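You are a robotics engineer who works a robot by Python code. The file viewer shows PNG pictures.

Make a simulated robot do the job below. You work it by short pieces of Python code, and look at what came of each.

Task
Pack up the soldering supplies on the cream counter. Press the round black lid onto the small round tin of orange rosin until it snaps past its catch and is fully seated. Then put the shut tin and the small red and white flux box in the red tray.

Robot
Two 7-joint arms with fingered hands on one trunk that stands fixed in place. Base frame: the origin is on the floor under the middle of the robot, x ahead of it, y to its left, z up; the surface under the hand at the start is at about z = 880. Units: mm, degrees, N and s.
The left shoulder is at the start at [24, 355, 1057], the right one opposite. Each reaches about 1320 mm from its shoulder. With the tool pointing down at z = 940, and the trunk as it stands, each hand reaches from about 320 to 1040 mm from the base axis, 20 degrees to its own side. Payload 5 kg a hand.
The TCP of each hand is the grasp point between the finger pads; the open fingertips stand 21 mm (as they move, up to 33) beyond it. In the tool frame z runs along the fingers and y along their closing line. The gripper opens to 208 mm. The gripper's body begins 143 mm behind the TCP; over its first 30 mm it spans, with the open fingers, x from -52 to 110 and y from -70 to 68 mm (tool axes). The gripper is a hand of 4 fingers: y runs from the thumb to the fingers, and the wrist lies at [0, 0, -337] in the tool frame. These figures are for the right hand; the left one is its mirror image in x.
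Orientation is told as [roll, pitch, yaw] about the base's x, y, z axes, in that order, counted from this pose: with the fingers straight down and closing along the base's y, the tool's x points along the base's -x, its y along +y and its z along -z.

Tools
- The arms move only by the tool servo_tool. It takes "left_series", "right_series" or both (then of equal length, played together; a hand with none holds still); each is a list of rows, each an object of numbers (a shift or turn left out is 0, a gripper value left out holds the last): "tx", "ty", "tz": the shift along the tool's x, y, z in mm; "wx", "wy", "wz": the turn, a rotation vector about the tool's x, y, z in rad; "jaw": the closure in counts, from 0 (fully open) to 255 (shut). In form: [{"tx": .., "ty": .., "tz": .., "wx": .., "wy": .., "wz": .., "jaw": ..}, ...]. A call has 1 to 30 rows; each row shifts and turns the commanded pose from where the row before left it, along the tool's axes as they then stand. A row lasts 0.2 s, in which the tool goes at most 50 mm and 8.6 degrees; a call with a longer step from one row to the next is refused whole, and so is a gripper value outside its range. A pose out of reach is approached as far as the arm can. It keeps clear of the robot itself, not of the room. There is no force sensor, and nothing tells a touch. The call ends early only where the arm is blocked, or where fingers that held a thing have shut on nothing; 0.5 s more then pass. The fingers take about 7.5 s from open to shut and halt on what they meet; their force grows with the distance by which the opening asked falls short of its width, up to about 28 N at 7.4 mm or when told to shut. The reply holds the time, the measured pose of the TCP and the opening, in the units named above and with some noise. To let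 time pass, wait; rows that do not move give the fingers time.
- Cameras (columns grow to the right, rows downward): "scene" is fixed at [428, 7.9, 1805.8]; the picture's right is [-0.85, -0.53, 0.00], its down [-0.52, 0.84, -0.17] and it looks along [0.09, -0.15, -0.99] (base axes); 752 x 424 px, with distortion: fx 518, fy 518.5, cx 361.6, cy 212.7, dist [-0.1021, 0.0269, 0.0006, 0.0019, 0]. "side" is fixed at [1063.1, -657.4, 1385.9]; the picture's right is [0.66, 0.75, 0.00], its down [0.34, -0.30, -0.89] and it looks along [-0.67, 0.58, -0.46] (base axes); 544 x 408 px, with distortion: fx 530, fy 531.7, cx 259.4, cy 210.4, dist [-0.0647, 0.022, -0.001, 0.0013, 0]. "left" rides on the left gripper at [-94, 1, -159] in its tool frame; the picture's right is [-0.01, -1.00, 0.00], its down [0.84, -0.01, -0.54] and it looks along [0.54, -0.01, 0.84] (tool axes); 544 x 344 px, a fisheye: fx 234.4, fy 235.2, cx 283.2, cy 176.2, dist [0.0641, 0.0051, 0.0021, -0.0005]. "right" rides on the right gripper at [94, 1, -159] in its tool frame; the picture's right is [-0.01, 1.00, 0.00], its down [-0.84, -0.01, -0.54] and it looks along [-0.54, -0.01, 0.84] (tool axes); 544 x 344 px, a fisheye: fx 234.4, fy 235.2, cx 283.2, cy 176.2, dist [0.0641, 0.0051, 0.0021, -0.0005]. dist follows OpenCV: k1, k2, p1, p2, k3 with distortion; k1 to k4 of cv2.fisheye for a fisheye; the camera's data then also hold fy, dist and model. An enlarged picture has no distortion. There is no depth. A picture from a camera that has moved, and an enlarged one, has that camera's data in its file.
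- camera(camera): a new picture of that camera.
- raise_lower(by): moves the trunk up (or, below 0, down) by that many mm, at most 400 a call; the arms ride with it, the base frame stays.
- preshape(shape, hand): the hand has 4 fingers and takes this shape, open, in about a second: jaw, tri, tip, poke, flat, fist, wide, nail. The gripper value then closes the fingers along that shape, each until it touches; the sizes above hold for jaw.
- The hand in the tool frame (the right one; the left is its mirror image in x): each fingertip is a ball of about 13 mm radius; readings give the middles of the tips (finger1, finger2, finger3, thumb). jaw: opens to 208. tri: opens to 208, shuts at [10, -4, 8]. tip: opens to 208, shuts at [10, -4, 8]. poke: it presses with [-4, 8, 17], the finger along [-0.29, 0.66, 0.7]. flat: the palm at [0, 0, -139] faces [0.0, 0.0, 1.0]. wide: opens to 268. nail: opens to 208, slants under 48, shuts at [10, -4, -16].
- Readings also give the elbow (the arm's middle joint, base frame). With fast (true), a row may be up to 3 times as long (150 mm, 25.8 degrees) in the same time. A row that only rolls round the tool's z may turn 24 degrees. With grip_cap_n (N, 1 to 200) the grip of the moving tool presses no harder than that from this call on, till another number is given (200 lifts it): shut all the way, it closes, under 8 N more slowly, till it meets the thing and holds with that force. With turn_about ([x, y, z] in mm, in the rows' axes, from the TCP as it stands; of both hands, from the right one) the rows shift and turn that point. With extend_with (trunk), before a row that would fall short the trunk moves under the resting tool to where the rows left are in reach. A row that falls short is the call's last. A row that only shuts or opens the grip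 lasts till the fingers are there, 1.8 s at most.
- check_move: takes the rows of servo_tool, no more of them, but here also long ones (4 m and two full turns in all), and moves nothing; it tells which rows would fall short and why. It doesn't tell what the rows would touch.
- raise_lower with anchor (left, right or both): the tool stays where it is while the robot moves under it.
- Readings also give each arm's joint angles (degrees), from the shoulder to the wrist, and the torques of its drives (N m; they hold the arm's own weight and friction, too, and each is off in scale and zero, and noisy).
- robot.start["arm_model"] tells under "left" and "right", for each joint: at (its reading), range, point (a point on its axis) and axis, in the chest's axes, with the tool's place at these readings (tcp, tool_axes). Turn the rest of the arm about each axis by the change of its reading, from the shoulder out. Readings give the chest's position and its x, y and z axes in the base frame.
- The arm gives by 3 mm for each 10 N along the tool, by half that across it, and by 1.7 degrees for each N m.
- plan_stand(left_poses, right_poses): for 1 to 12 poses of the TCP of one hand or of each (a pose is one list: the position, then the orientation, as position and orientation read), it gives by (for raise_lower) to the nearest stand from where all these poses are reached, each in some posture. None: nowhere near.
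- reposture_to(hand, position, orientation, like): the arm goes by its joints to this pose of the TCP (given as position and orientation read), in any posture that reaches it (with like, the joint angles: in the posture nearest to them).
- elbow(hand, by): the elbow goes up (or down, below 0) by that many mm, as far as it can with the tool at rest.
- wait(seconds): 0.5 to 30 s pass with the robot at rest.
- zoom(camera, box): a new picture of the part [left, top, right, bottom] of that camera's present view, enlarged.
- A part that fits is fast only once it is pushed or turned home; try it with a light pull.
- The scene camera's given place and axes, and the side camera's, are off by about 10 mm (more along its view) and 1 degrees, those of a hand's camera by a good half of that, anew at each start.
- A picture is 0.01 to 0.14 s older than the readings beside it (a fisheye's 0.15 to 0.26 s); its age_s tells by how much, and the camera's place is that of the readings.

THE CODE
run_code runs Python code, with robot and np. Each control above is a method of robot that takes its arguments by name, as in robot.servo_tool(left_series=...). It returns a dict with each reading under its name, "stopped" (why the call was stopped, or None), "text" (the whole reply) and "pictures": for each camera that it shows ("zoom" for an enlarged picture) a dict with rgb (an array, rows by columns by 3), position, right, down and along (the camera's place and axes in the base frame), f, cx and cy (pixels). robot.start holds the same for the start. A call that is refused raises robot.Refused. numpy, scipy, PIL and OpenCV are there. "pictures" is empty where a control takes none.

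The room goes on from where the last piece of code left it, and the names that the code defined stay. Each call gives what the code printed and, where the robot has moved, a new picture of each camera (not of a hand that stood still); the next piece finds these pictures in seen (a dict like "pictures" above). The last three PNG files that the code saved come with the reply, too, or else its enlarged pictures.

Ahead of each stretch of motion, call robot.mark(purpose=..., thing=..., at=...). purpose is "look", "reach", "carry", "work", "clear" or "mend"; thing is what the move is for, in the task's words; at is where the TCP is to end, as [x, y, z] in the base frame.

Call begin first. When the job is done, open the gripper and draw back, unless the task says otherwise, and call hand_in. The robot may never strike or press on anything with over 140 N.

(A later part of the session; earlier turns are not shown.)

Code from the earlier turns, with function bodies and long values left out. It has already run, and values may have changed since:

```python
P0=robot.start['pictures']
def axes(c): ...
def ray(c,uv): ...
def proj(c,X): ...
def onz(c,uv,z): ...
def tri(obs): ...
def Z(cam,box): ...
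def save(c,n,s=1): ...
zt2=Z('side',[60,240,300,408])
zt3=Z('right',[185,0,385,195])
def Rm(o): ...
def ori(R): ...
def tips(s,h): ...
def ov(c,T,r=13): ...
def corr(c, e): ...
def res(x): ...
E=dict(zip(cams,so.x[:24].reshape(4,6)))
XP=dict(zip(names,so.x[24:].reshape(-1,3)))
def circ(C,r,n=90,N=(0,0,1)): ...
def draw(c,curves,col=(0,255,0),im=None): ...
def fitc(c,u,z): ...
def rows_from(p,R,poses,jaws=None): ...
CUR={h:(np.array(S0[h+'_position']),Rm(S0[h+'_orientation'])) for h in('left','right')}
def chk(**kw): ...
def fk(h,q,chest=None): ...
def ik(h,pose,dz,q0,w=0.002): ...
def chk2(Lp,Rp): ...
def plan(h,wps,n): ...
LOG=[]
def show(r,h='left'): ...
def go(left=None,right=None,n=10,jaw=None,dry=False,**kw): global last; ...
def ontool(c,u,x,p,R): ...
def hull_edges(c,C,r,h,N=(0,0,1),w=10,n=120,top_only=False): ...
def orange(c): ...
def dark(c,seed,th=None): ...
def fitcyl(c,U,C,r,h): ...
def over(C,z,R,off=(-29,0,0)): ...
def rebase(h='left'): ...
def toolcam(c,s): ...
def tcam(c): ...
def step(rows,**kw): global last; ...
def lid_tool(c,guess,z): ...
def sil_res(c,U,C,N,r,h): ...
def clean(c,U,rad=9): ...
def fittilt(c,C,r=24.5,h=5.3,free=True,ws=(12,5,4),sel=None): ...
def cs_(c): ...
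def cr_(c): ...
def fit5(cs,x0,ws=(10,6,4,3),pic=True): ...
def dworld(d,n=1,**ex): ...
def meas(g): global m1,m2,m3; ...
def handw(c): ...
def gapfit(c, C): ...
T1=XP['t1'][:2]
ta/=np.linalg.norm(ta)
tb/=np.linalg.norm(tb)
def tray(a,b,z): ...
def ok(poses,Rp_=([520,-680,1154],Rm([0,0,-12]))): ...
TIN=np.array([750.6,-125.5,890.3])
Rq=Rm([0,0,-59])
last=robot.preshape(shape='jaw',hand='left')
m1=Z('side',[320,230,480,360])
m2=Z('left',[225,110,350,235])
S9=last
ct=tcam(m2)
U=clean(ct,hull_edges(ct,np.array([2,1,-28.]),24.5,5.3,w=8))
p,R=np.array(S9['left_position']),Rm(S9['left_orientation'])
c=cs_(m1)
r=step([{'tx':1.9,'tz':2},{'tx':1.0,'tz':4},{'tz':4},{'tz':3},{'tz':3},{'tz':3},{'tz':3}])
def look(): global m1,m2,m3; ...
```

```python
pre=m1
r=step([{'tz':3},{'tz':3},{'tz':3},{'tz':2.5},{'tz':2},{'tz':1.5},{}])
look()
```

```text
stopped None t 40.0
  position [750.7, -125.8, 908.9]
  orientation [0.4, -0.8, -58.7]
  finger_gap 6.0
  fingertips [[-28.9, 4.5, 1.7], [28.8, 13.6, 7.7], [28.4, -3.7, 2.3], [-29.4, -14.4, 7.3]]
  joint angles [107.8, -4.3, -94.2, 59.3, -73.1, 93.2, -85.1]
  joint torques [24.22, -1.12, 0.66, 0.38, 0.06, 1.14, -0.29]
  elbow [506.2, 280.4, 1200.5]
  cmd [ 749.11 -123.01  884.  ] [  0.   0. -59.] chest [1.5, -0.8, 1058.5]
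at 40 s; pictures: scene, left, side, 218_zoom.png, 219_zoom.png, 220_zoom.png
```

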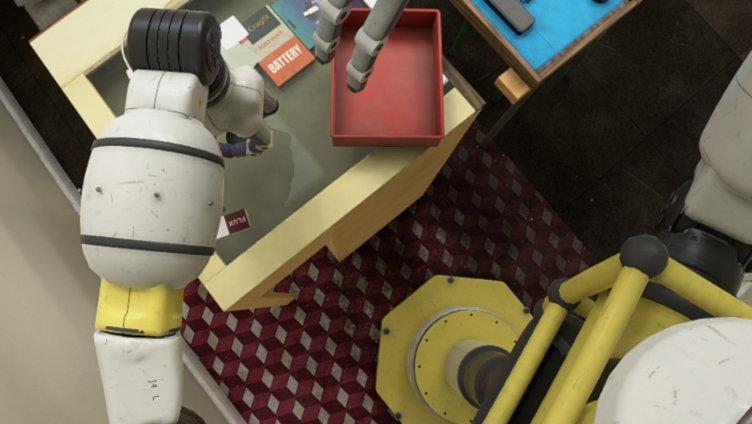

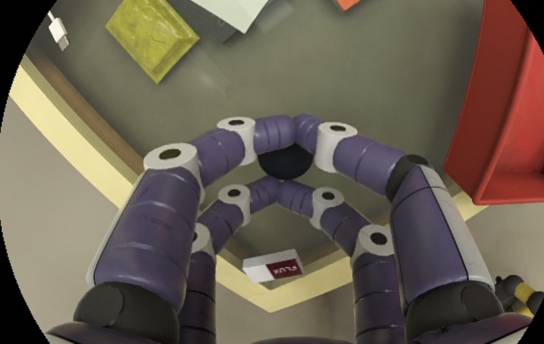

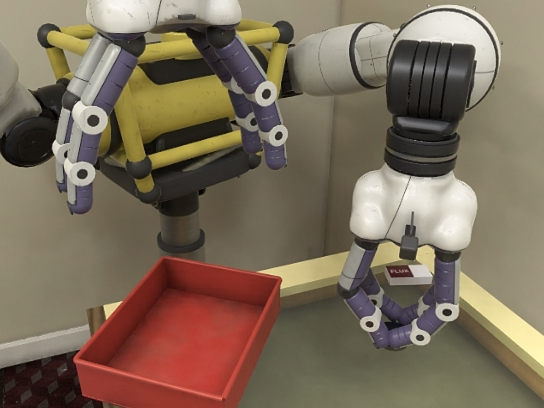

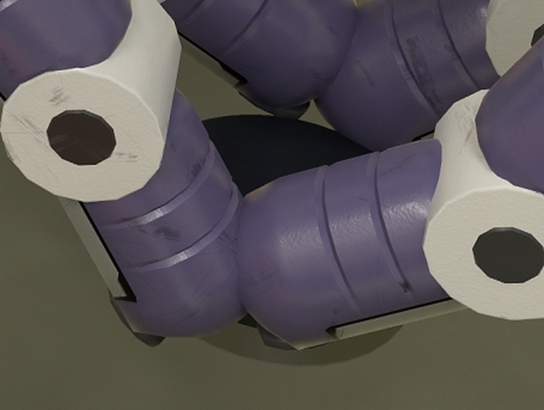

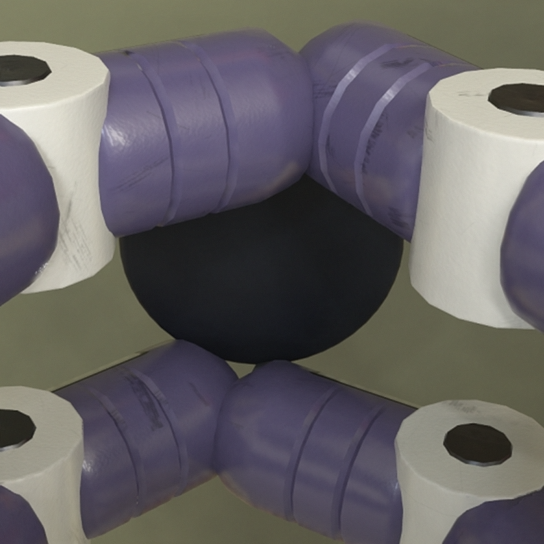

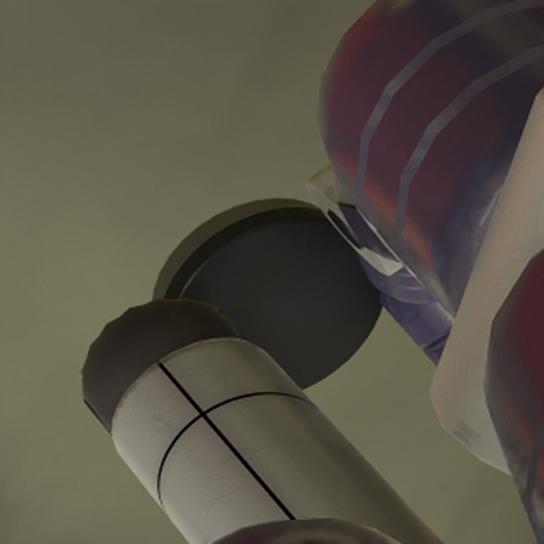

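```python
Rt=Rm([0,-28,-58.6]);REAR=np.array([29,0,8.])
aside=(np.array([520,-640,1154.]),Rm([0,0,-12]))
print(ok([(over(TIN,898,Rt,REAR),Rt),(over(TIN,985,Rt,REAR),Rt),(over(tray(93,118,0),985,Rt,REAR),Rt),(over(tray(93,118,0),900,Rt,REAR),Rt)],aside))
robot.mark(purpose='reach',thing='shut tin of rosin',at=over(TIN,898,Rt,REAR).tolist())
up=[{'tz':-5},{'tz':-9},{'tz':-10},{'tz':-9},{'tz':-6},{'tz':-3,'jaw':178}]
p0=np.array([750.7,-125.8,926.]);CUR['left']=(p0,Rq)
Rh=Rm([0,-24,-58.6])
ps=plan('left',[(over(TIN+[-2,3,0],918,Rh,REAR),Rh),(over(TIN,902.5,Rt,REAR),Rt)],15)
rows=up+rows_from(p0,Rq,ps);print(robot.check_move(left_series=rows)['text'])
r=last=robot.servo_tool(left_series=rows);CUR['left']=ps[-1];show(r);print(tips(r,'left'))
m1=Z('side',[335,280,450,366]); m2=Z('left',[215,150,355,250])
```

```text
OK
every row is in reach
left fingertips at the last pose, as now bent (base frame): [[780.0, -164.0, 936.0], [763.0, -118.0, 903.0], [746.0, -124.0, 908.0], [765.0, -175.0, 931.0]]
stopped None t 44.5
  position [762.3, -143.9, 924.4]
  orientation [0.2, -27.9, -58.7]
  finger_gap 62.2
  fingertips [[-28.7, 44.1, 8.9], [29.1, 43.7, 8.0], [28.5, -43.9, 9.8], [-29.1, -43.9, 8.8]]
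  joint angles [105.3, 12.6, -90.3, 86.0, -84.0, 67.0, -73.4]
  joint torques [60.73, 0.3, 28.53, -5.84, -0.18, -1.02, -0.29]
  elbow [513.4, 429.4, 1182.4]
  cmd [ 761.98 -144.15  923.18] [  0.  -28.  -58.6] chest [3.4, -0.3, 1056.6]
[[ 815.31 -146.14  930.1 ]
 [ 788.21 -102.35  903.85]
 [ 714.15 -149.15  902.27]
 [ 740.35 -192.25  930.1 ]]
at 44 s; pictures: scene, left, side, 225_zoom.png, 226_zoom.png
```

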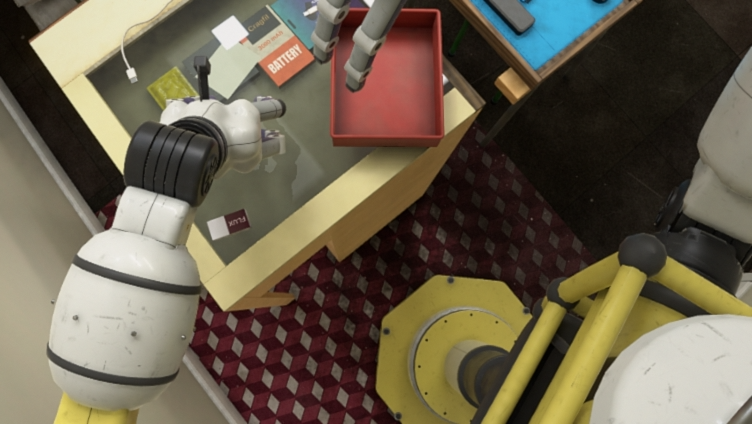

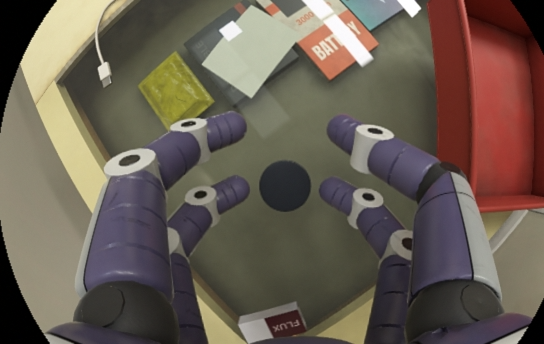

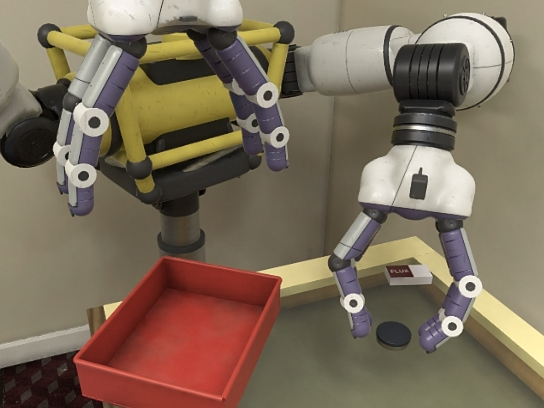

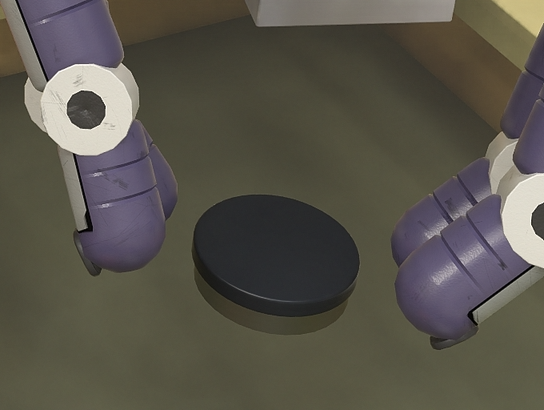

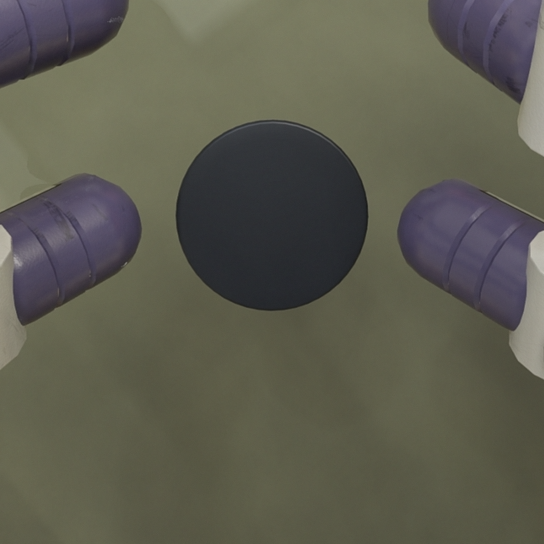

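```python
gapfit(cs_(m1),[750.6,-125.5,879.2])
cw,p,R=handw(m2);b=onz(cw,[(90,226),(449,231)],903.1);U=dark(m2,(270,215));x,_=fitcyl(cw,U,np.array([750,-126,893.]),24.5,5.3)
print(b,b.mean(0),x,x[:2]-b.mean(0)[:2])
k1=Z('scene',[300,0,500,160])
print(onz(corr(k1,E['scene']),[(201,359),(482,361),(474,32)],939))
print('floor',tri([(cs_(zt2),(247,121)),(corr(zt3,E['right']),(293,101))]),onz(cs_(zt2),(247,121),882),onz(cs_(zt2),(247,121),885),XP['t2'])
```

```text
tin [ 751.32 -124.95] overall height 13.88 side offset [-0.01 -0.  ] tilt [ 0.07 -0.55] 0.035
[[ 787.41 -103.12  903.1 ]
 [ 713.15 -148.7   903.1 ]] [ 750.28 -125.91  903.1 ] [ 750.66 -127.68   24.27] [ 0.39 -1.78]
[[ 599.01 -202.89  939.  ]
 [ 438.29 -301.39  939.  ]
 [ 563.1  -504.83  939.  ]]
floor (array([ 447.2, -304.4,  887. ]), [1.0, 1.0]) [ 440.66 -301.82  882.  ] [ 444.3  -303.89  885.  ] [ 438.67 -301.16  938.89]
at 44 s; pictures: 228_zoom.png
```

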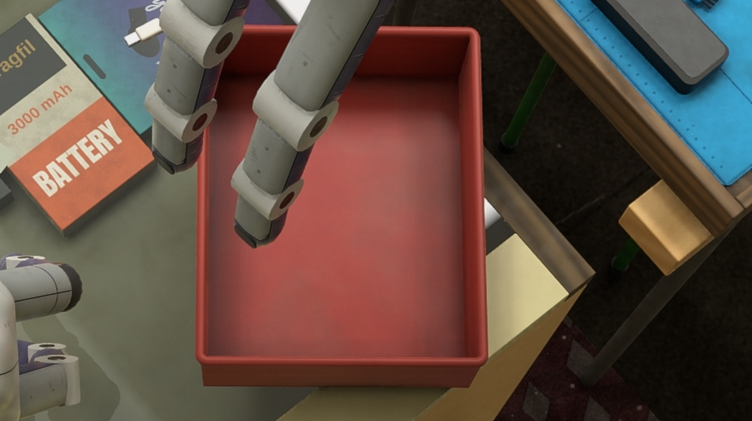

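```python
r=step(dworld([.3,-1.2,-5.4],3)+[{'jaw':206},{},{}],grip_cap_n=7);print(tips(r,'left'))
m1=Z('side',[335,280,450,366]); m2=Z('left',[215,150,355,250])
```

```text
stopped None t 47.2
  position [763.3, -144.2, 920.1]
  orientation [0.1, -27.8, -58.7]
  finger_gap 40.1
  fingertips [[-27.9, 32.9, 8.8], [28.8, 34.5, 8.7], [28.4, -34.7, 8.8], [-29.6, -32.2, 8.0]]
  joint angles [105.1, 12.5, -90.5, 85.9, -84.2, 66.8, -73.5]
  joint torques [60.43, 0.86, 28.97, -8.37, -0.19, -0.96, -0.17]
  elbow [512.7, 430.5, 1179.4]
  cmd [ 762.28 -145.35  917.78] [  0.  -28.  -58.6] chest [3.4, -0.2, 1056.6]
[[ 806.36 -151.67  925.38]
 [ 781.65 -107.94  899.03]
 [ 722.76 -144.28  899.02]
 [ 751.35 -186.5   926.78]]
at 47 s; pictures: scene, left, side, 230_zoom.png, 231_zoom.png
```

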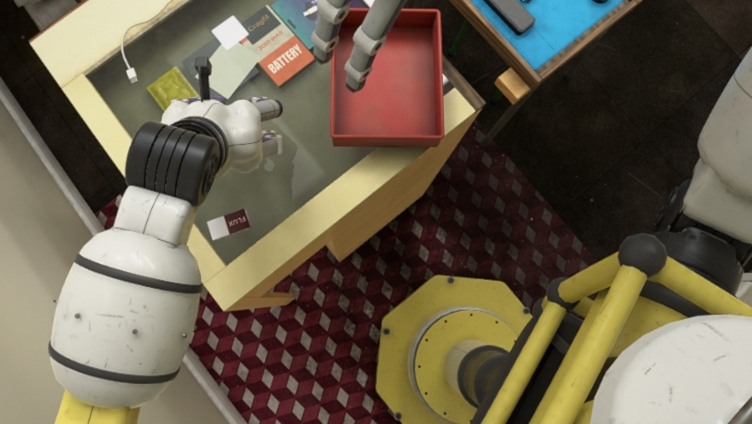

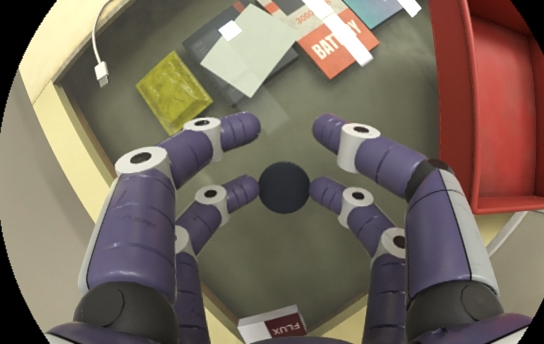

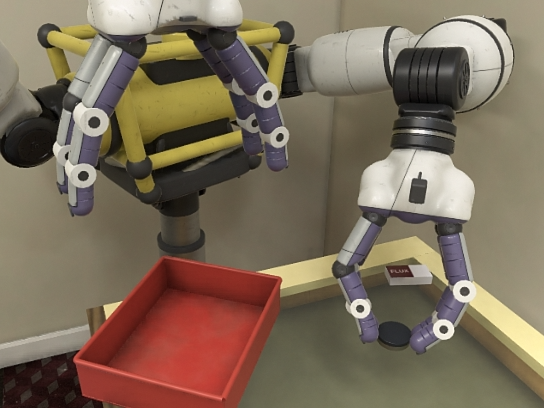

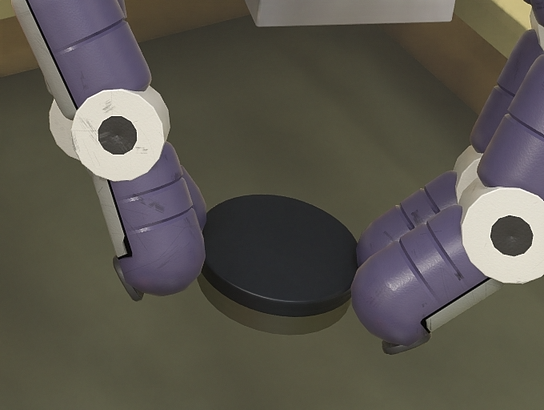

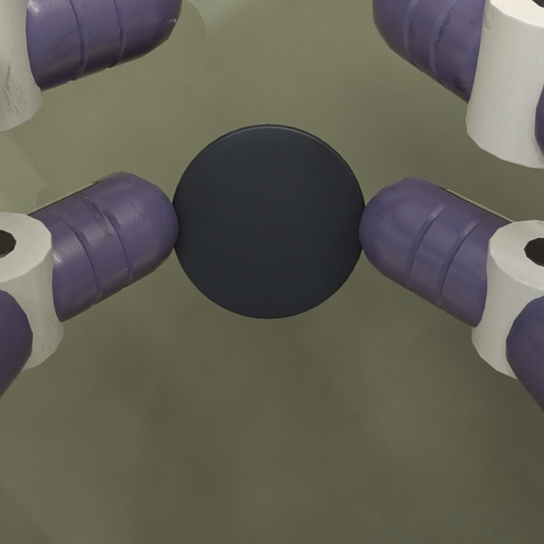

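```python
robot.mark(purpose='carry',thing='shut tin of rosin',at=over(tray(93,118,0),901,Rt,REAR).tolist())
r=step([{'jaw':220},{}]+dworld([0,0,4],1)+dworld([0,0,16],2));print(tips(r,'left'))
m1=Z('side',[335,280,450,366]); m2=Z('left',[215,150,355,250]); m3=Z('right',[365,125,430,190])
```

```text
stopped None t 53.5
  position [763.0, -145.9, 939.4]
  orientation [0.1, -27.8, -58.7]
  finger_gap 32.0
  fingertips [[-28.4, 21.4, 6.5], [28.8, 31.3, 7.9], [29.2, -29.7, 6.8], [-29.4, -23.2, 5.8]]
  joint angles [105.9, 12.3, -89.6, 85.1, -83.3, 67.9, -73.9]
  joint torques [61.45, 2.81, 27.71, -6.37, -0.33, -1.11, -0.11]
  elbow [511.8, 426.4, 1185.3]
  cmd [ 762.28 -145.35  937.78] [  0.  -28.  -58.6] chest [3.5, -0.2, 1056.6]
[[ 795.91 -158.82  946.93]
 [ 778.42 -110.99  919.03]
 [ 725.87 -141.98  919.72]
 [ 758.11 -182.5   947.95]]
at 54 s; pictures: scene, left, side, 234_zoom.png, 235_zoom.png, 236_zoom.png
```

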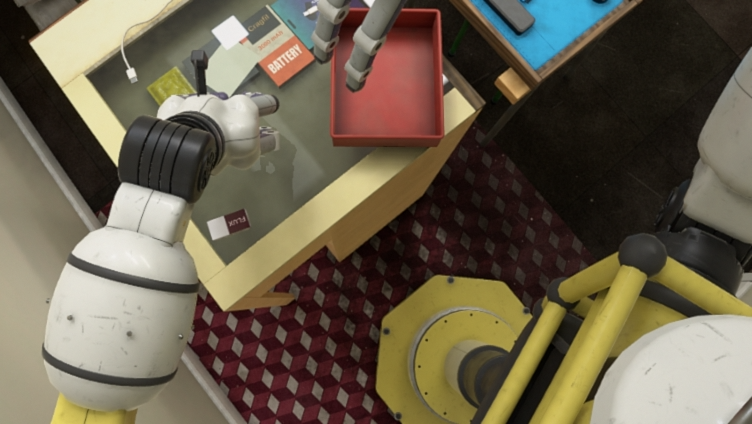

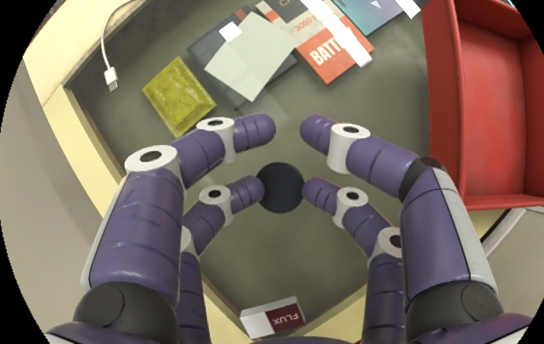

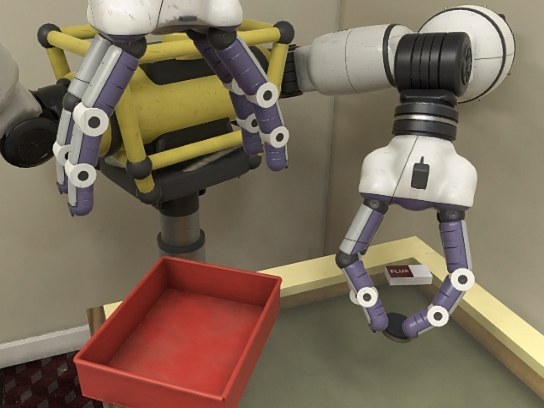

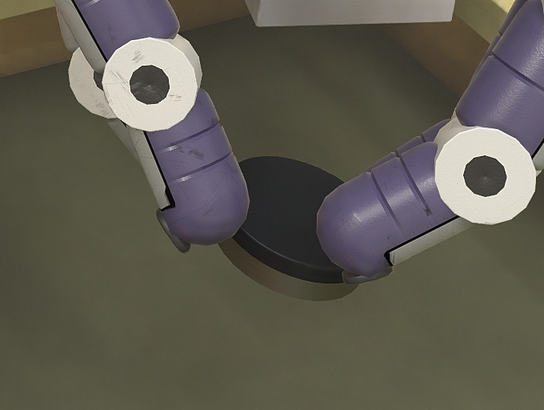

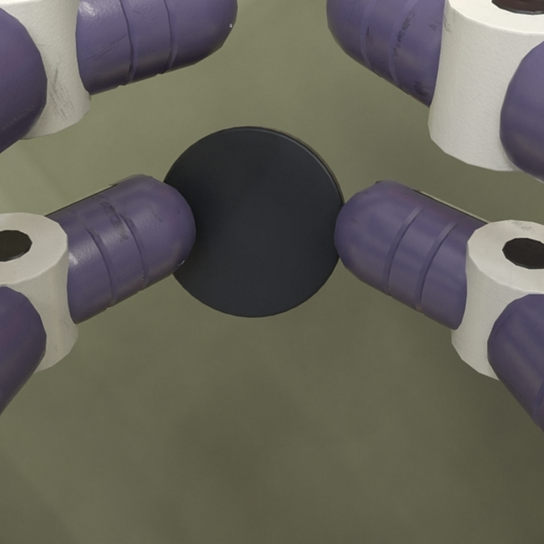

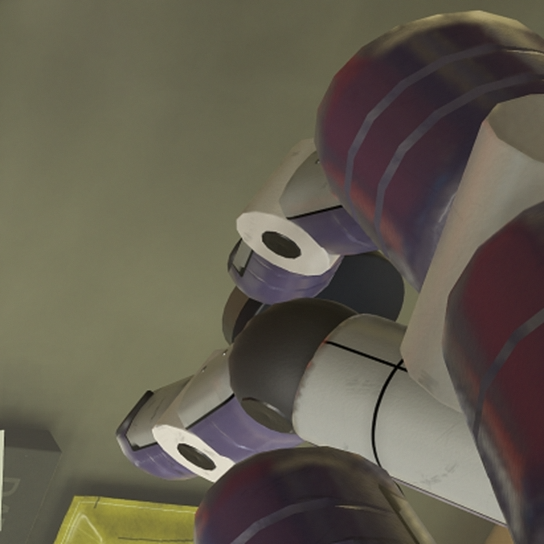

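```python
cw,p,R=handw(m2)
x=fit5([cs_(m1),cw],[755,-123,904,.18,.11],ws=(10,7,5,4,3));print(x)
for s,us in ((LOG[-2],[(357,308),(341,270),(443,330),(464,291)]),):
    p,R=np.array(s['left_position']),Rm(s['left_orientation'])
    for u in us: print(ontool(cs_(P0['side']),u,-43.5,p,R))
```

```text
rel tin [ 5.08  0.21 16.06] tilt [15.33 -0.35] res 0.136
[ 755.68 -125.29  906.36    0.27   -0.01]
[-43.5 -51.6 -23.9]
[-43.5  -79.26 -68.82]
[-43.5   57.07 -16.62]
[-43.5   74.27 -69.01]
at 54 s; pictures: fit.png
```

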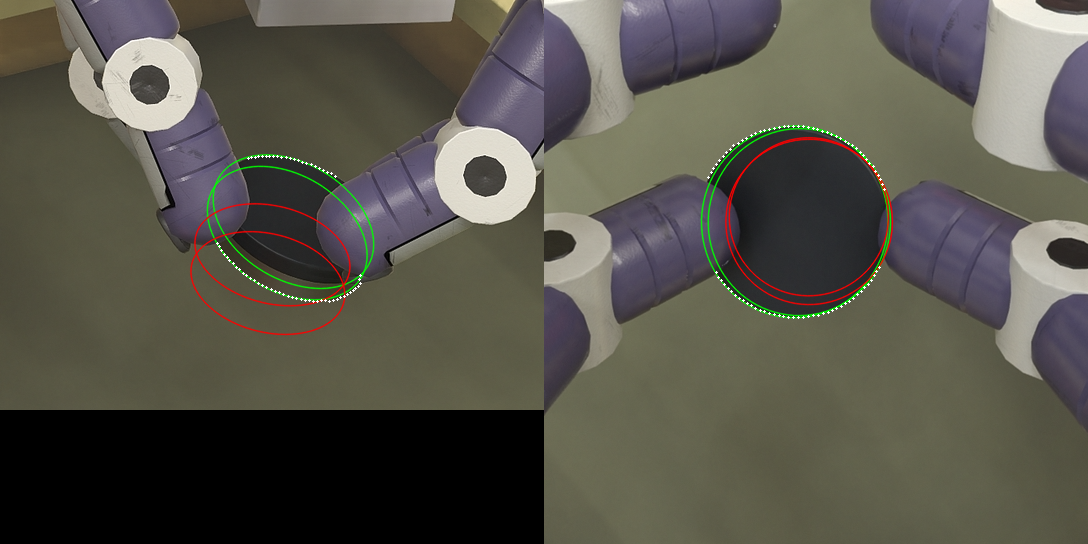

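```python
robot.mark(purpose='mend',thing='shut tin of rosin',at=[753.5,-124.5,904])
rows=dworld([0,0,-12.5],3)+[{'jaw':186}]
rebase();p0=CUR['left'][0]+[0,0,-12.5];CUR['left']=(p0,CUR['left'][1]);Rq=Rm([0,0,-58.6])
ps=plan('left',[(np.array([753.5,-124.5,911]),Rq)],8)
rows+=rows_from(*CUR['left'],ps)
r=last=robot.servo_tool(left_series=rows,grip_cap_n=10);CUR['left']=ps[-1];show(r);print(tips(r,'left'))
m1=Z('side',[350,300,440,368]); m2=Z('left',[225,105,350,225])
gapfit(cs_(m1),[753.5,-124.5,879.2])
ct=tcam(m2);g=np.array([0,1.5,-18.]);
for w in (16,5):
    x,e=fitcyl(ct,clean(ct,hull_edges(ct,g,24.5,5.3,w=w)),g,24.5,5.3);g[:2]=x[:2]
print(x,e)
```

```text
stopped None t 57.2
  position [752.3, -123.9, 910.4]
  orientation [-0.2, 0.0, -58.8]
  finger_gap 56.5
  fingertips [[-28.7, 40.5, 7.9], [28.8, 41.0, 7.7], [28.5, -40.8, 8.0], [-29.6, -40.6, 8.3]]
  joint angles [107.7, -4.7, -94.0, 58.1, -72.8, 94.3, -85.9]
  joint torques [65.85, 7.03, 21.9, -6.47, 0.34, 1.08, -0.21]
  elbow [508.5, 278.1, 1198.0]
  cmd [ 753.5 -124.5  911. ] [  0.    0.  -58.6] chest [3.5, -0.6, 1056.6]
[[ 801.79 -127.48  902.36]
 [ 772.43  -78.04  902.56]
 [ 702.61 -120.67  902.54]
 [ 732.88 -170.27  902.24]]
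tin [ 756.13 -122.16] overall height 13.92 side offset [-0.01 -0.01] tilt [ 0.1  -0.61] 0.03
[-0.76 -2.63 24.61] 0.06
at 57 s; pictures: scene, left, side, 239_zoom.png, 240_zoom.png
```

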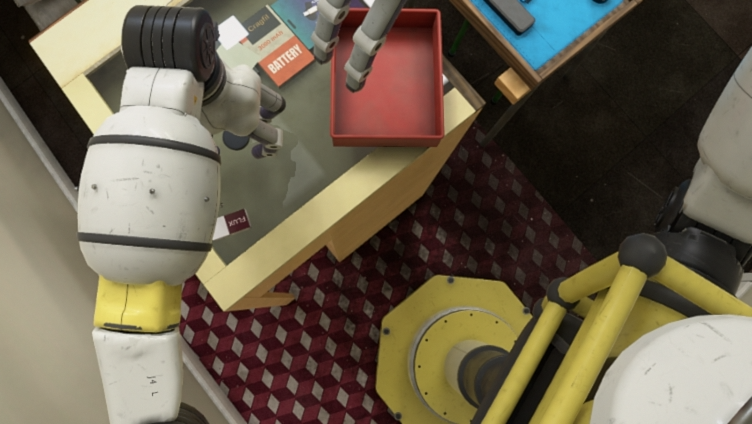

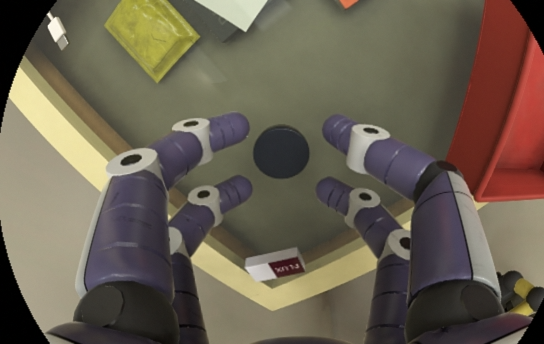

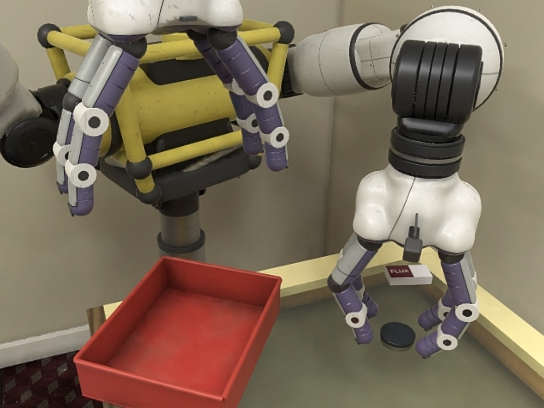

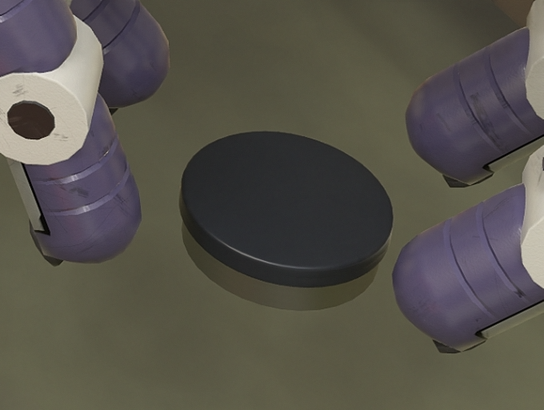

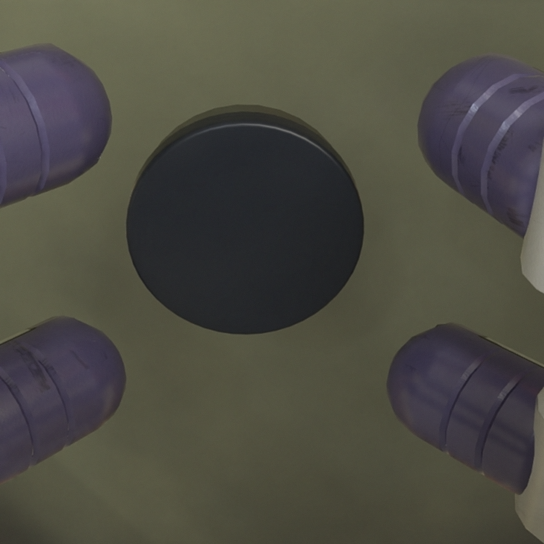

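```python
robot.mark(purpose='reach',thing='shut tin of rosin',at=[756,-122.2,903])
r=step([{'ty':2.2,'tz':2.5,'jaw':213},{'ty':1.9,'tz':2.5},{'tz':1.8},{'tz':1.0}]);print(tips(r,'left'))
```

```text
stopped None t 58.4
  position [755.9, -120.6, 903.8]
  orientation [0.1, -0.1, -58.8]
  finger_gap 32.9
  fingertips [[-29.4, 24.5, 6.4], [28.5, 23.0, 5.9], [29.0, -25.1, 6.7], [-29.1, -26.1, 7.9]]
  joint angles [107.3, -4.4, -94.3, 58.4, -73.2, 93.8, -86.1]
  joint torques [64.24, 7.24, 21.21, -8.0, 0.46, 1.22, -0.31]
  elbow [505.2, 280.0, 1195.9]
  cmd [ 757.   -122.36  903.2 ] [  0.    0.  -58.6] chest [3.5, -0.3, 1056.6]
[[ 792.1  -133.06  897.49]
 [ 760.82  -84.31  897.89]
 [ 719.42 -108.8   897.01]
 [ 748.67 -159.02  895.91]]
at 58 s; pictures: scene, left, side
```

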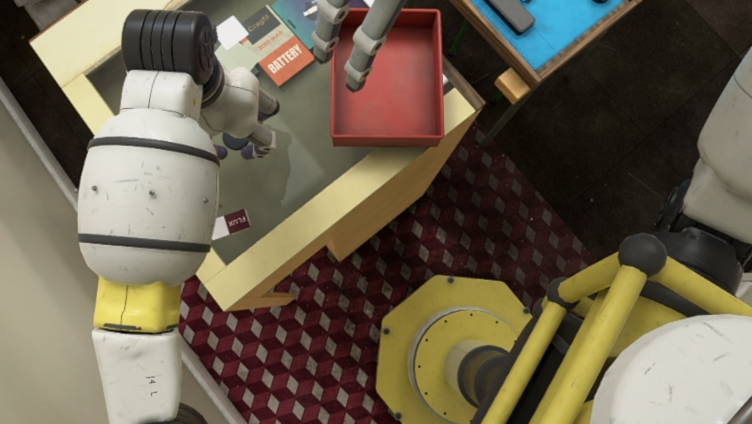

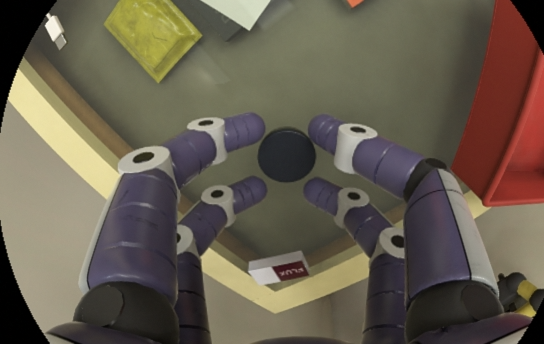

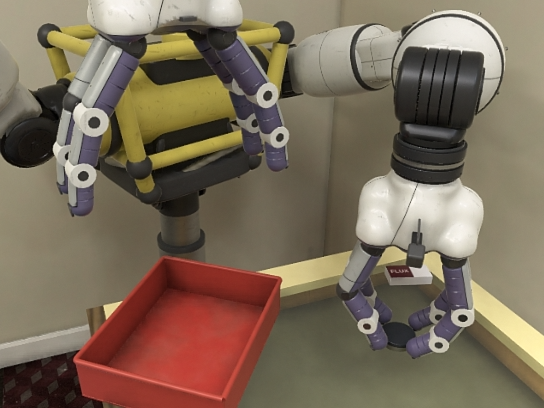

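```python
m2=Z('left',[225,105,350,225]);ct=tcam(m2);g=np.array([-1,1.5,-11.])
for w in (12,5):
    x,e=fitcyl(ct,clean(ct,hull_edges(ct,g,24.5,5.3,w=w)),g,24.5,5.3);g[:2]=x[:2]
print(x,e)
r=step([{'tz':1.4},{'tz':1.0},{'jaw':255},{}],grip_cap_n=10);print(tips(r,'left'))
m1=Z('side',[350,300,440,368]); m2=Z('left',[225,105,350,225])
```

```text
[-1.44  2.04 24.56] 0.04
stopped None t 60.4
  position [756.7, -122.8, 900.9]
  orientation [-0.2, -0.1, -59.0]
  finger_gap 16.5
  fingertips [[-29.3, 18.0, 6.6], [28.3, 18.3, 7.4], [29.1, -19.0, 6.9], [-30.2, -17.6, 6.3]]
  joint angles [107.2, -4.4, -94.3, 58.2, -73.2, 93.8, -86.3]
  joint torques [61.2, 5.68, 18.55, -8.19, -0.04, 1.08, -0.2]
  elbow [508.6, 278.7, 1195.9]
  cmd [ 757.   -122.36  900.8 ] [  0.    0.  -58.6] chest [3.3, -0.2, 1056.6]
[[ 787.21 -138.67  894.29]
 [ 757.8   -89.14  893.39]
 [ 725.41 -107.66  894.02]
 [ 757.15 -157.77  894.71]]
at 60 s; pictures: scene, left, side, 244_zoom.png, 246_zoom.png, 247_zoom.png
```

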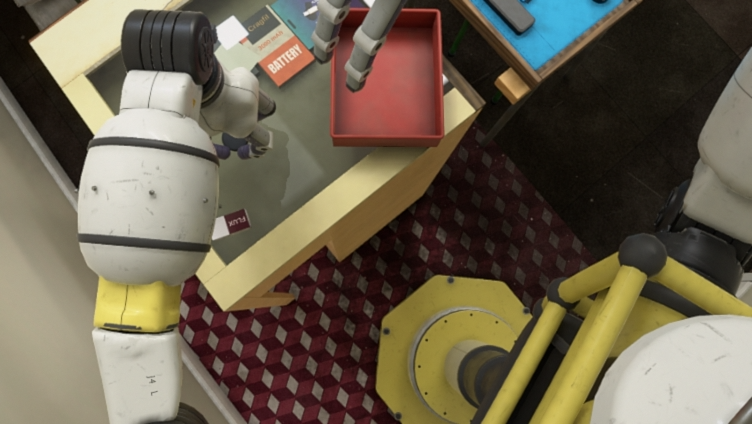

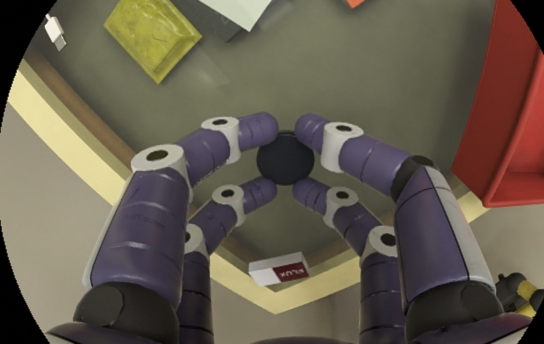

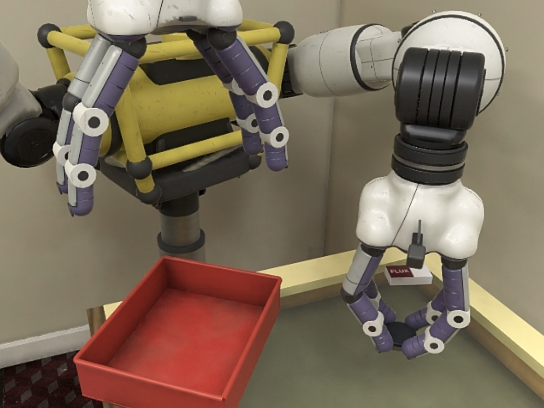

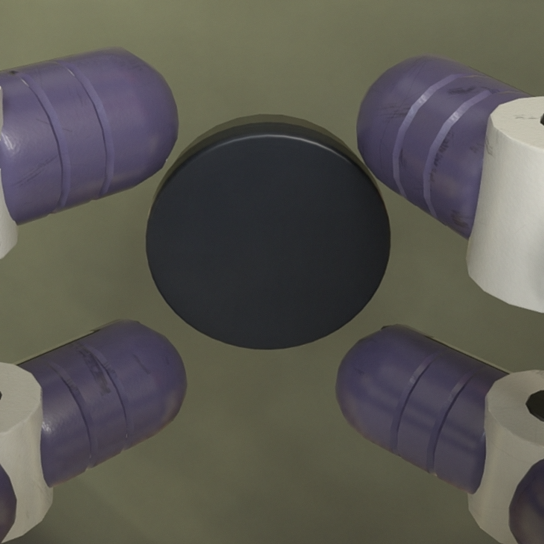

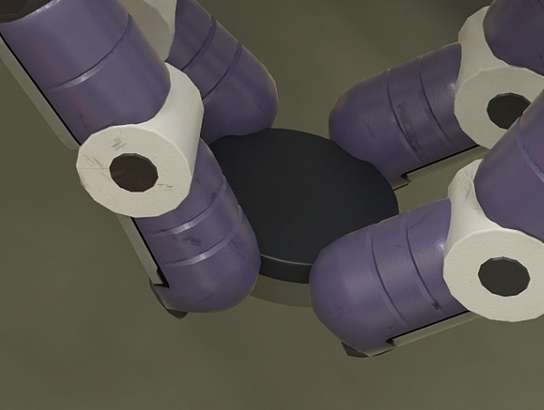

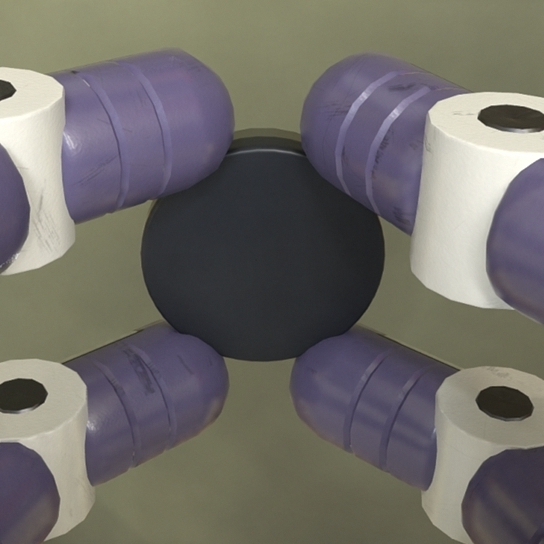

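```python
cr0=corr(P0['right'],E['right']);print('right wall foot',onz(cr0,[(2,125),(25,180)],0))
robot.mark(purpose='carry',thing='shut tin of rosin',at=tray(84,58,908).tolist())
rebase();rebase('right');p0=CUR['left'][0]
r=go(left=[(p0+[0,0,30],Rq)],right=[(np.array([562,-450,1154.]),CUR['right'][1])],n=5);print(tips(r,'left'))
m1=Z('side',[350,285,440,353]); m2=Z('left',[225,105,350,225])
```

```text
right wall foot [[  200.71 -2869.48     0.  ]
 [  766.33 -3048.83     0.  ]]
stopped None t 61.9
  position [756.9, -119.5, 930.3]
  orientation [-0.1, -0.2, -58.4]
  finger_gap 16.5
  fingertips [[-29.3, 18.0, 6.6], [28.3, 18.3, 7.4], [29.1, -19.0, 6.9], [-30.2, -17.6, 6.3]]
  joint angles [108.8, -4.8, -93.4, 56.7, -72.4, 95.5, -86.6]
  joint torques [64.92, 6.77, 21.97, -6.63, 0.17, 1.1, -0.24]
  elbow [507.7, 276.4, 1210.2]
  cmd [ 756.7 -122.8  930.9] [  0.    0.  -58.6] chest [3.9, 0.8, 1056.0]
stopped None t 61.9
  position [562.1, -452.4, 1152.7]
  orientation [0.4, 0.0, -11.7]
  finger_gap 208.0
  fingertips [[28.8, 115.7, 8.7], [-28.9, 116.6, 9.1], [-28.5, -116.4, 8.7], [28.5, -117.5, 7.8]]
  joint angles [-17.4, 134.7, 42.6, 98.4, -45.5, 96.9, 137.2]
  joint torques [35.65, 23.78, 20.1, -18.29, -0.06, 0.22, 0.09]
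  elbow [167.5, -703.1, 1402.9]
  cmd [ 562. -450. 1154.] [  0.   -0.1 -11.8] chest [3.9, 0.8, 1056.0]
[[ 787.59 -135.05  923.77]
 [ 757.66  -85.84  922.77]
 [ 725.47 -104.7   923.33]
 [ 757.74 -154.47  924.14]]
at 62 s; pictures: scene, right, left, side, 251_zoom.png, 252_zoom.png
```

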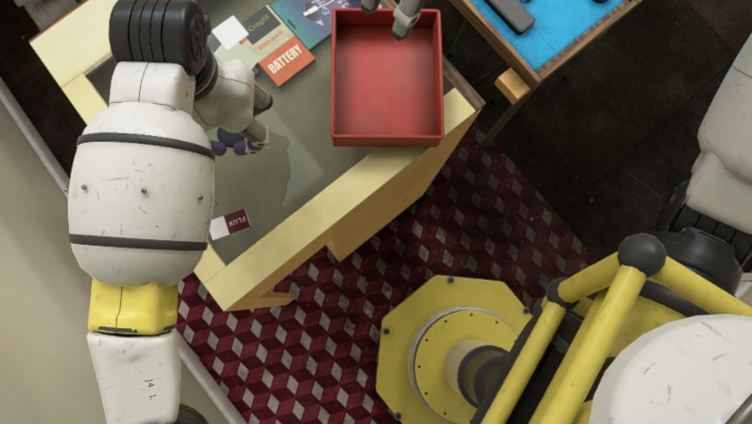

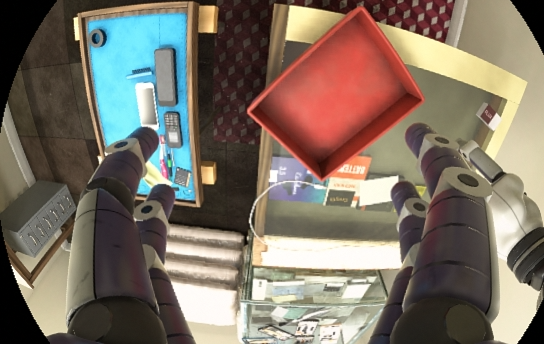

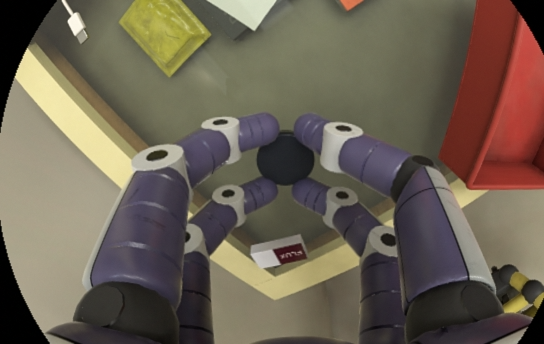

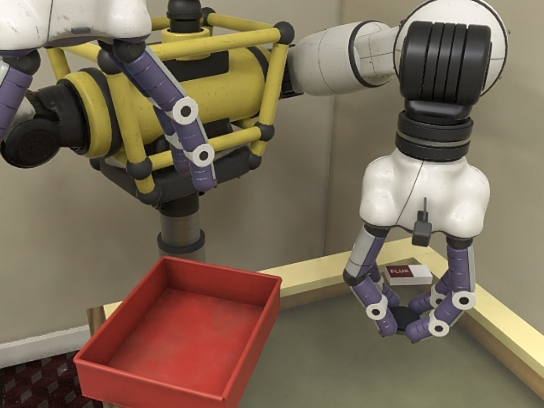

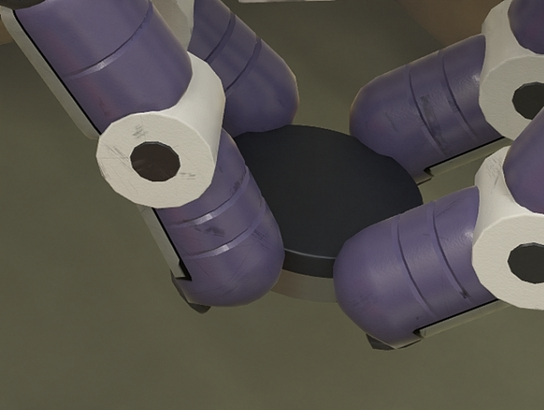

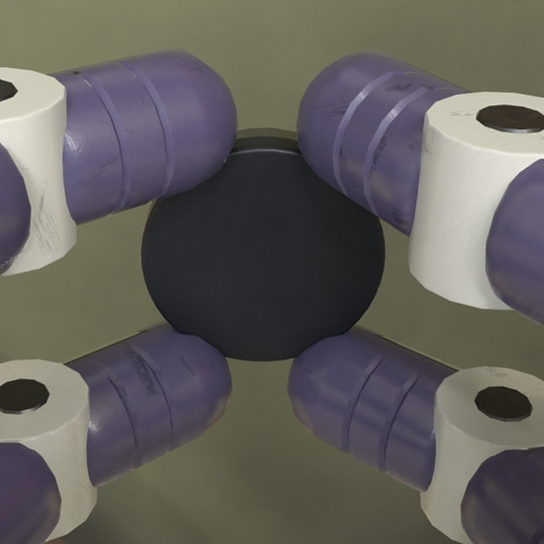

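```python
rebase();rebase('right');p0=CUR['left'][0]
R8=Rm([0,-8.5,-58.6]);R5=Rm([0,-5.5,-58.6])
wl=[(p0+[-14,-12,48],Rm([0,-2,-58.6])),(np.array([660,-208,995]),Rm([0,-6,-58.6])),(tray(88,58,984),R8),(tray(90,59,962),Rm([0,-7.5,-58.6]))]
pl=plan('left',wl,17);pr=plan('right',[(np.array([540,-610,1154.]),CUR['right'][1])],7);pr+=[pr[-1]]*10
a=dict(left_series=rows_from(*CUR['left'],pl),right_series=rows_from(*CUR['right'],pr))
c=robot.check_move(**a)['text'];print(c)
if 'every row' in c:
    robot.mark(purpose='carry',thing='shut tin of rosin',at=tray(90,59,908).tolist())
    r=last=robot.servo_tool(**a);CUR['left']=pl[-1];CUR['right']=pr[-1];show(r);show(r,'right')
    m1=Z('side',[130,220,310,355])
```

```text
every row is in reach
left fingertips at the last pose, as now bent (base frame): [[583.0, -319.0, 957.0], [553.0, -270.0, 949.0], [522.0, -290.0, 949.0], [553.0, -339.0, 957.0]]
right fingertips at the last pose, as now bent (base frame): [[536.0, -489.0, 1147.0], [592.0, -500.0, 1147.0], [545.0, -728.0, 1147.0], [488.0, -717.0, 1148.0]]
stopped None t 65.7
  position [551.4, -301.7, 959.9]
  orientation [0.0, -7.6, -58.2]
  finger_gap 16.5
  fingertips [[-29.3, 18.0, 6.6], [28.3, 18.3, 7.4], [29.1, -19.0, 6.9], [-30.2, -17.6, 6.3]]
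  joint angles [114.8, -13.4, -88.5, 72.6, -70.2, 86.4, -61.3]
  joint torques [49.85, 14.82, 24.58, -9.64, -0.16, 0.28, -0.07]
  elbow [468.3, 200.3, 1258.5]
  cmd [ 552.54 -300.86  962.  ] [  0.   -7.5 -58.6] chest [3.4, 0.4, 1056.7]
stopped None t 65.7
  position [539.9, -606.0, 1154.0]
  orientation [0.1, 0.0, -11.7]
  finger_gap 208.0
  fingertips [[28.8, 115.7, 8.7], [-28.9, 116.6, 9.1], [-28.5, -116.4, 8.7], [28.5, -117.5, 7.8]]
  joint angles [-10.1, 125.3, 33.8, 94.7, -52.6, 103.8, 125.3]
  joint torques [31.1, 35.76, 21.28, -15.99, -0.25, 0.1, 0.07]
  elbow [116.5, -757.0, 1358.8]
  cmd [ 540. -610. 1154.] [  0.4   0.  -11.7] chest [3.4, 0.4, 1056.7]
at 66 s; pictures: scene, right, left, side, 256_zoom.png
```

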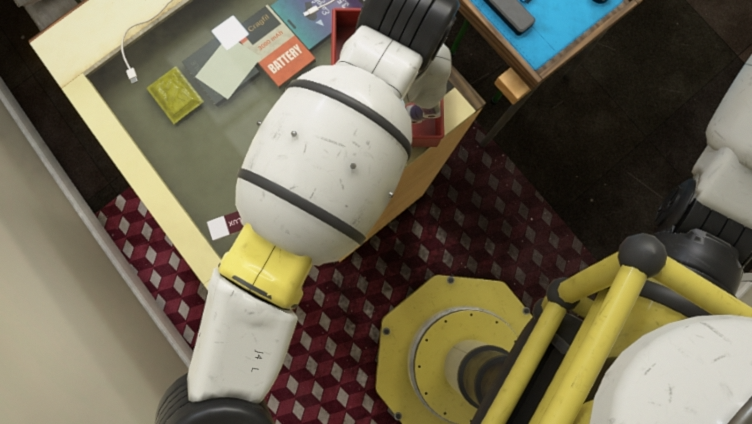

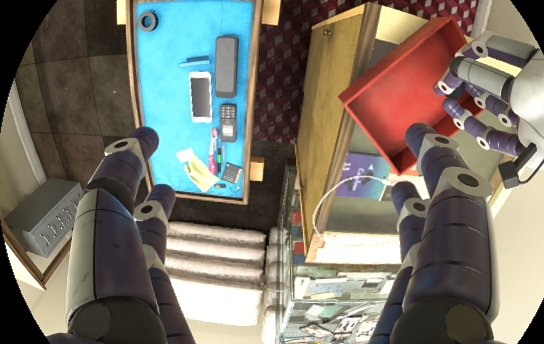

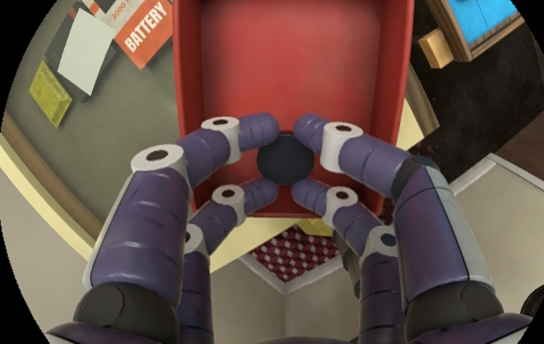

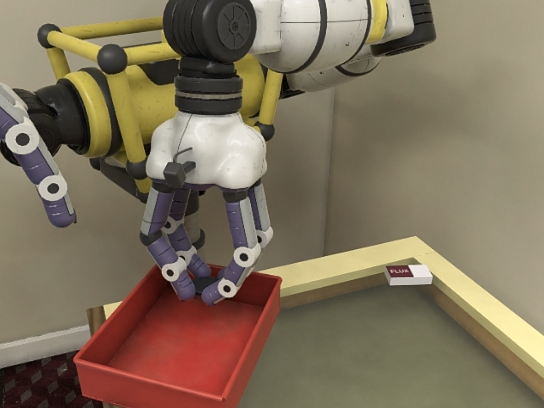

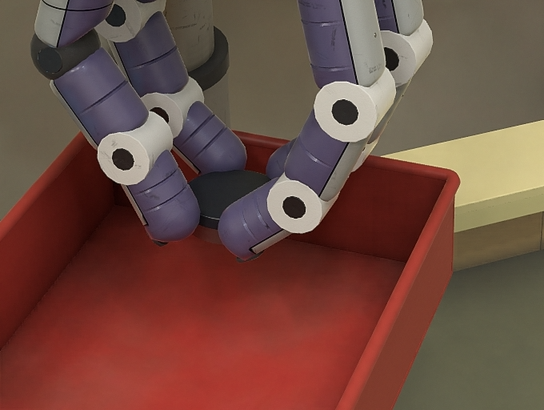

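```python
cw,p,R=handw(seen['left']);q=onz(cw,[(177,80),(402,80),(285,215)],940)[:,:2]-T1;print(q@ta,q@tb)
rebase();r=go(left=[(tray(90,59,907.5),R5)],n=8);print(tips(r,'left'))
m1=Z('side',[130,240,310,375]);m2=Z('left',[225,105,350,225])
```

```text
[  0.23 188.47  93.71] [126.85 132.47  -1.14]
stopped None t 67.7
  position [554.2, -301.6, 907.2]
  orientation [0.4, -5.2, -58.8]
  finger_gap 16.6
  fingertips [[-29.3, 18.0, 6.6], [28.3, 18.3, 7.4], [29.1, -19.0, 6.9], [-30.2, -17.6, 6.3]]
  joint angles [112.4, -14.6, -91.6, 72.5, -70.9, 85.2, -61.9]
  joint torques [50.36, 12.95, 23.21, -9.43, 0.16, 0.75, -0.1]
  elbow [473.8, 189.7, 1232.6]
  cmd [ 552.54 -300.86  907.5 ] [  0.   -5.5 -58.6] chest [3.5, 0.4, 1056.3]
[[ 585.06 -317.71  903.41]
 [ 555.64 -268.55  897.39]
 [ 523.31 -287.17  897.56]
 [ 555.07 -336.92  903.54]]
at 68 s; pictures: scene, left, side, 260_zoom.png, 261_zoom.png
```

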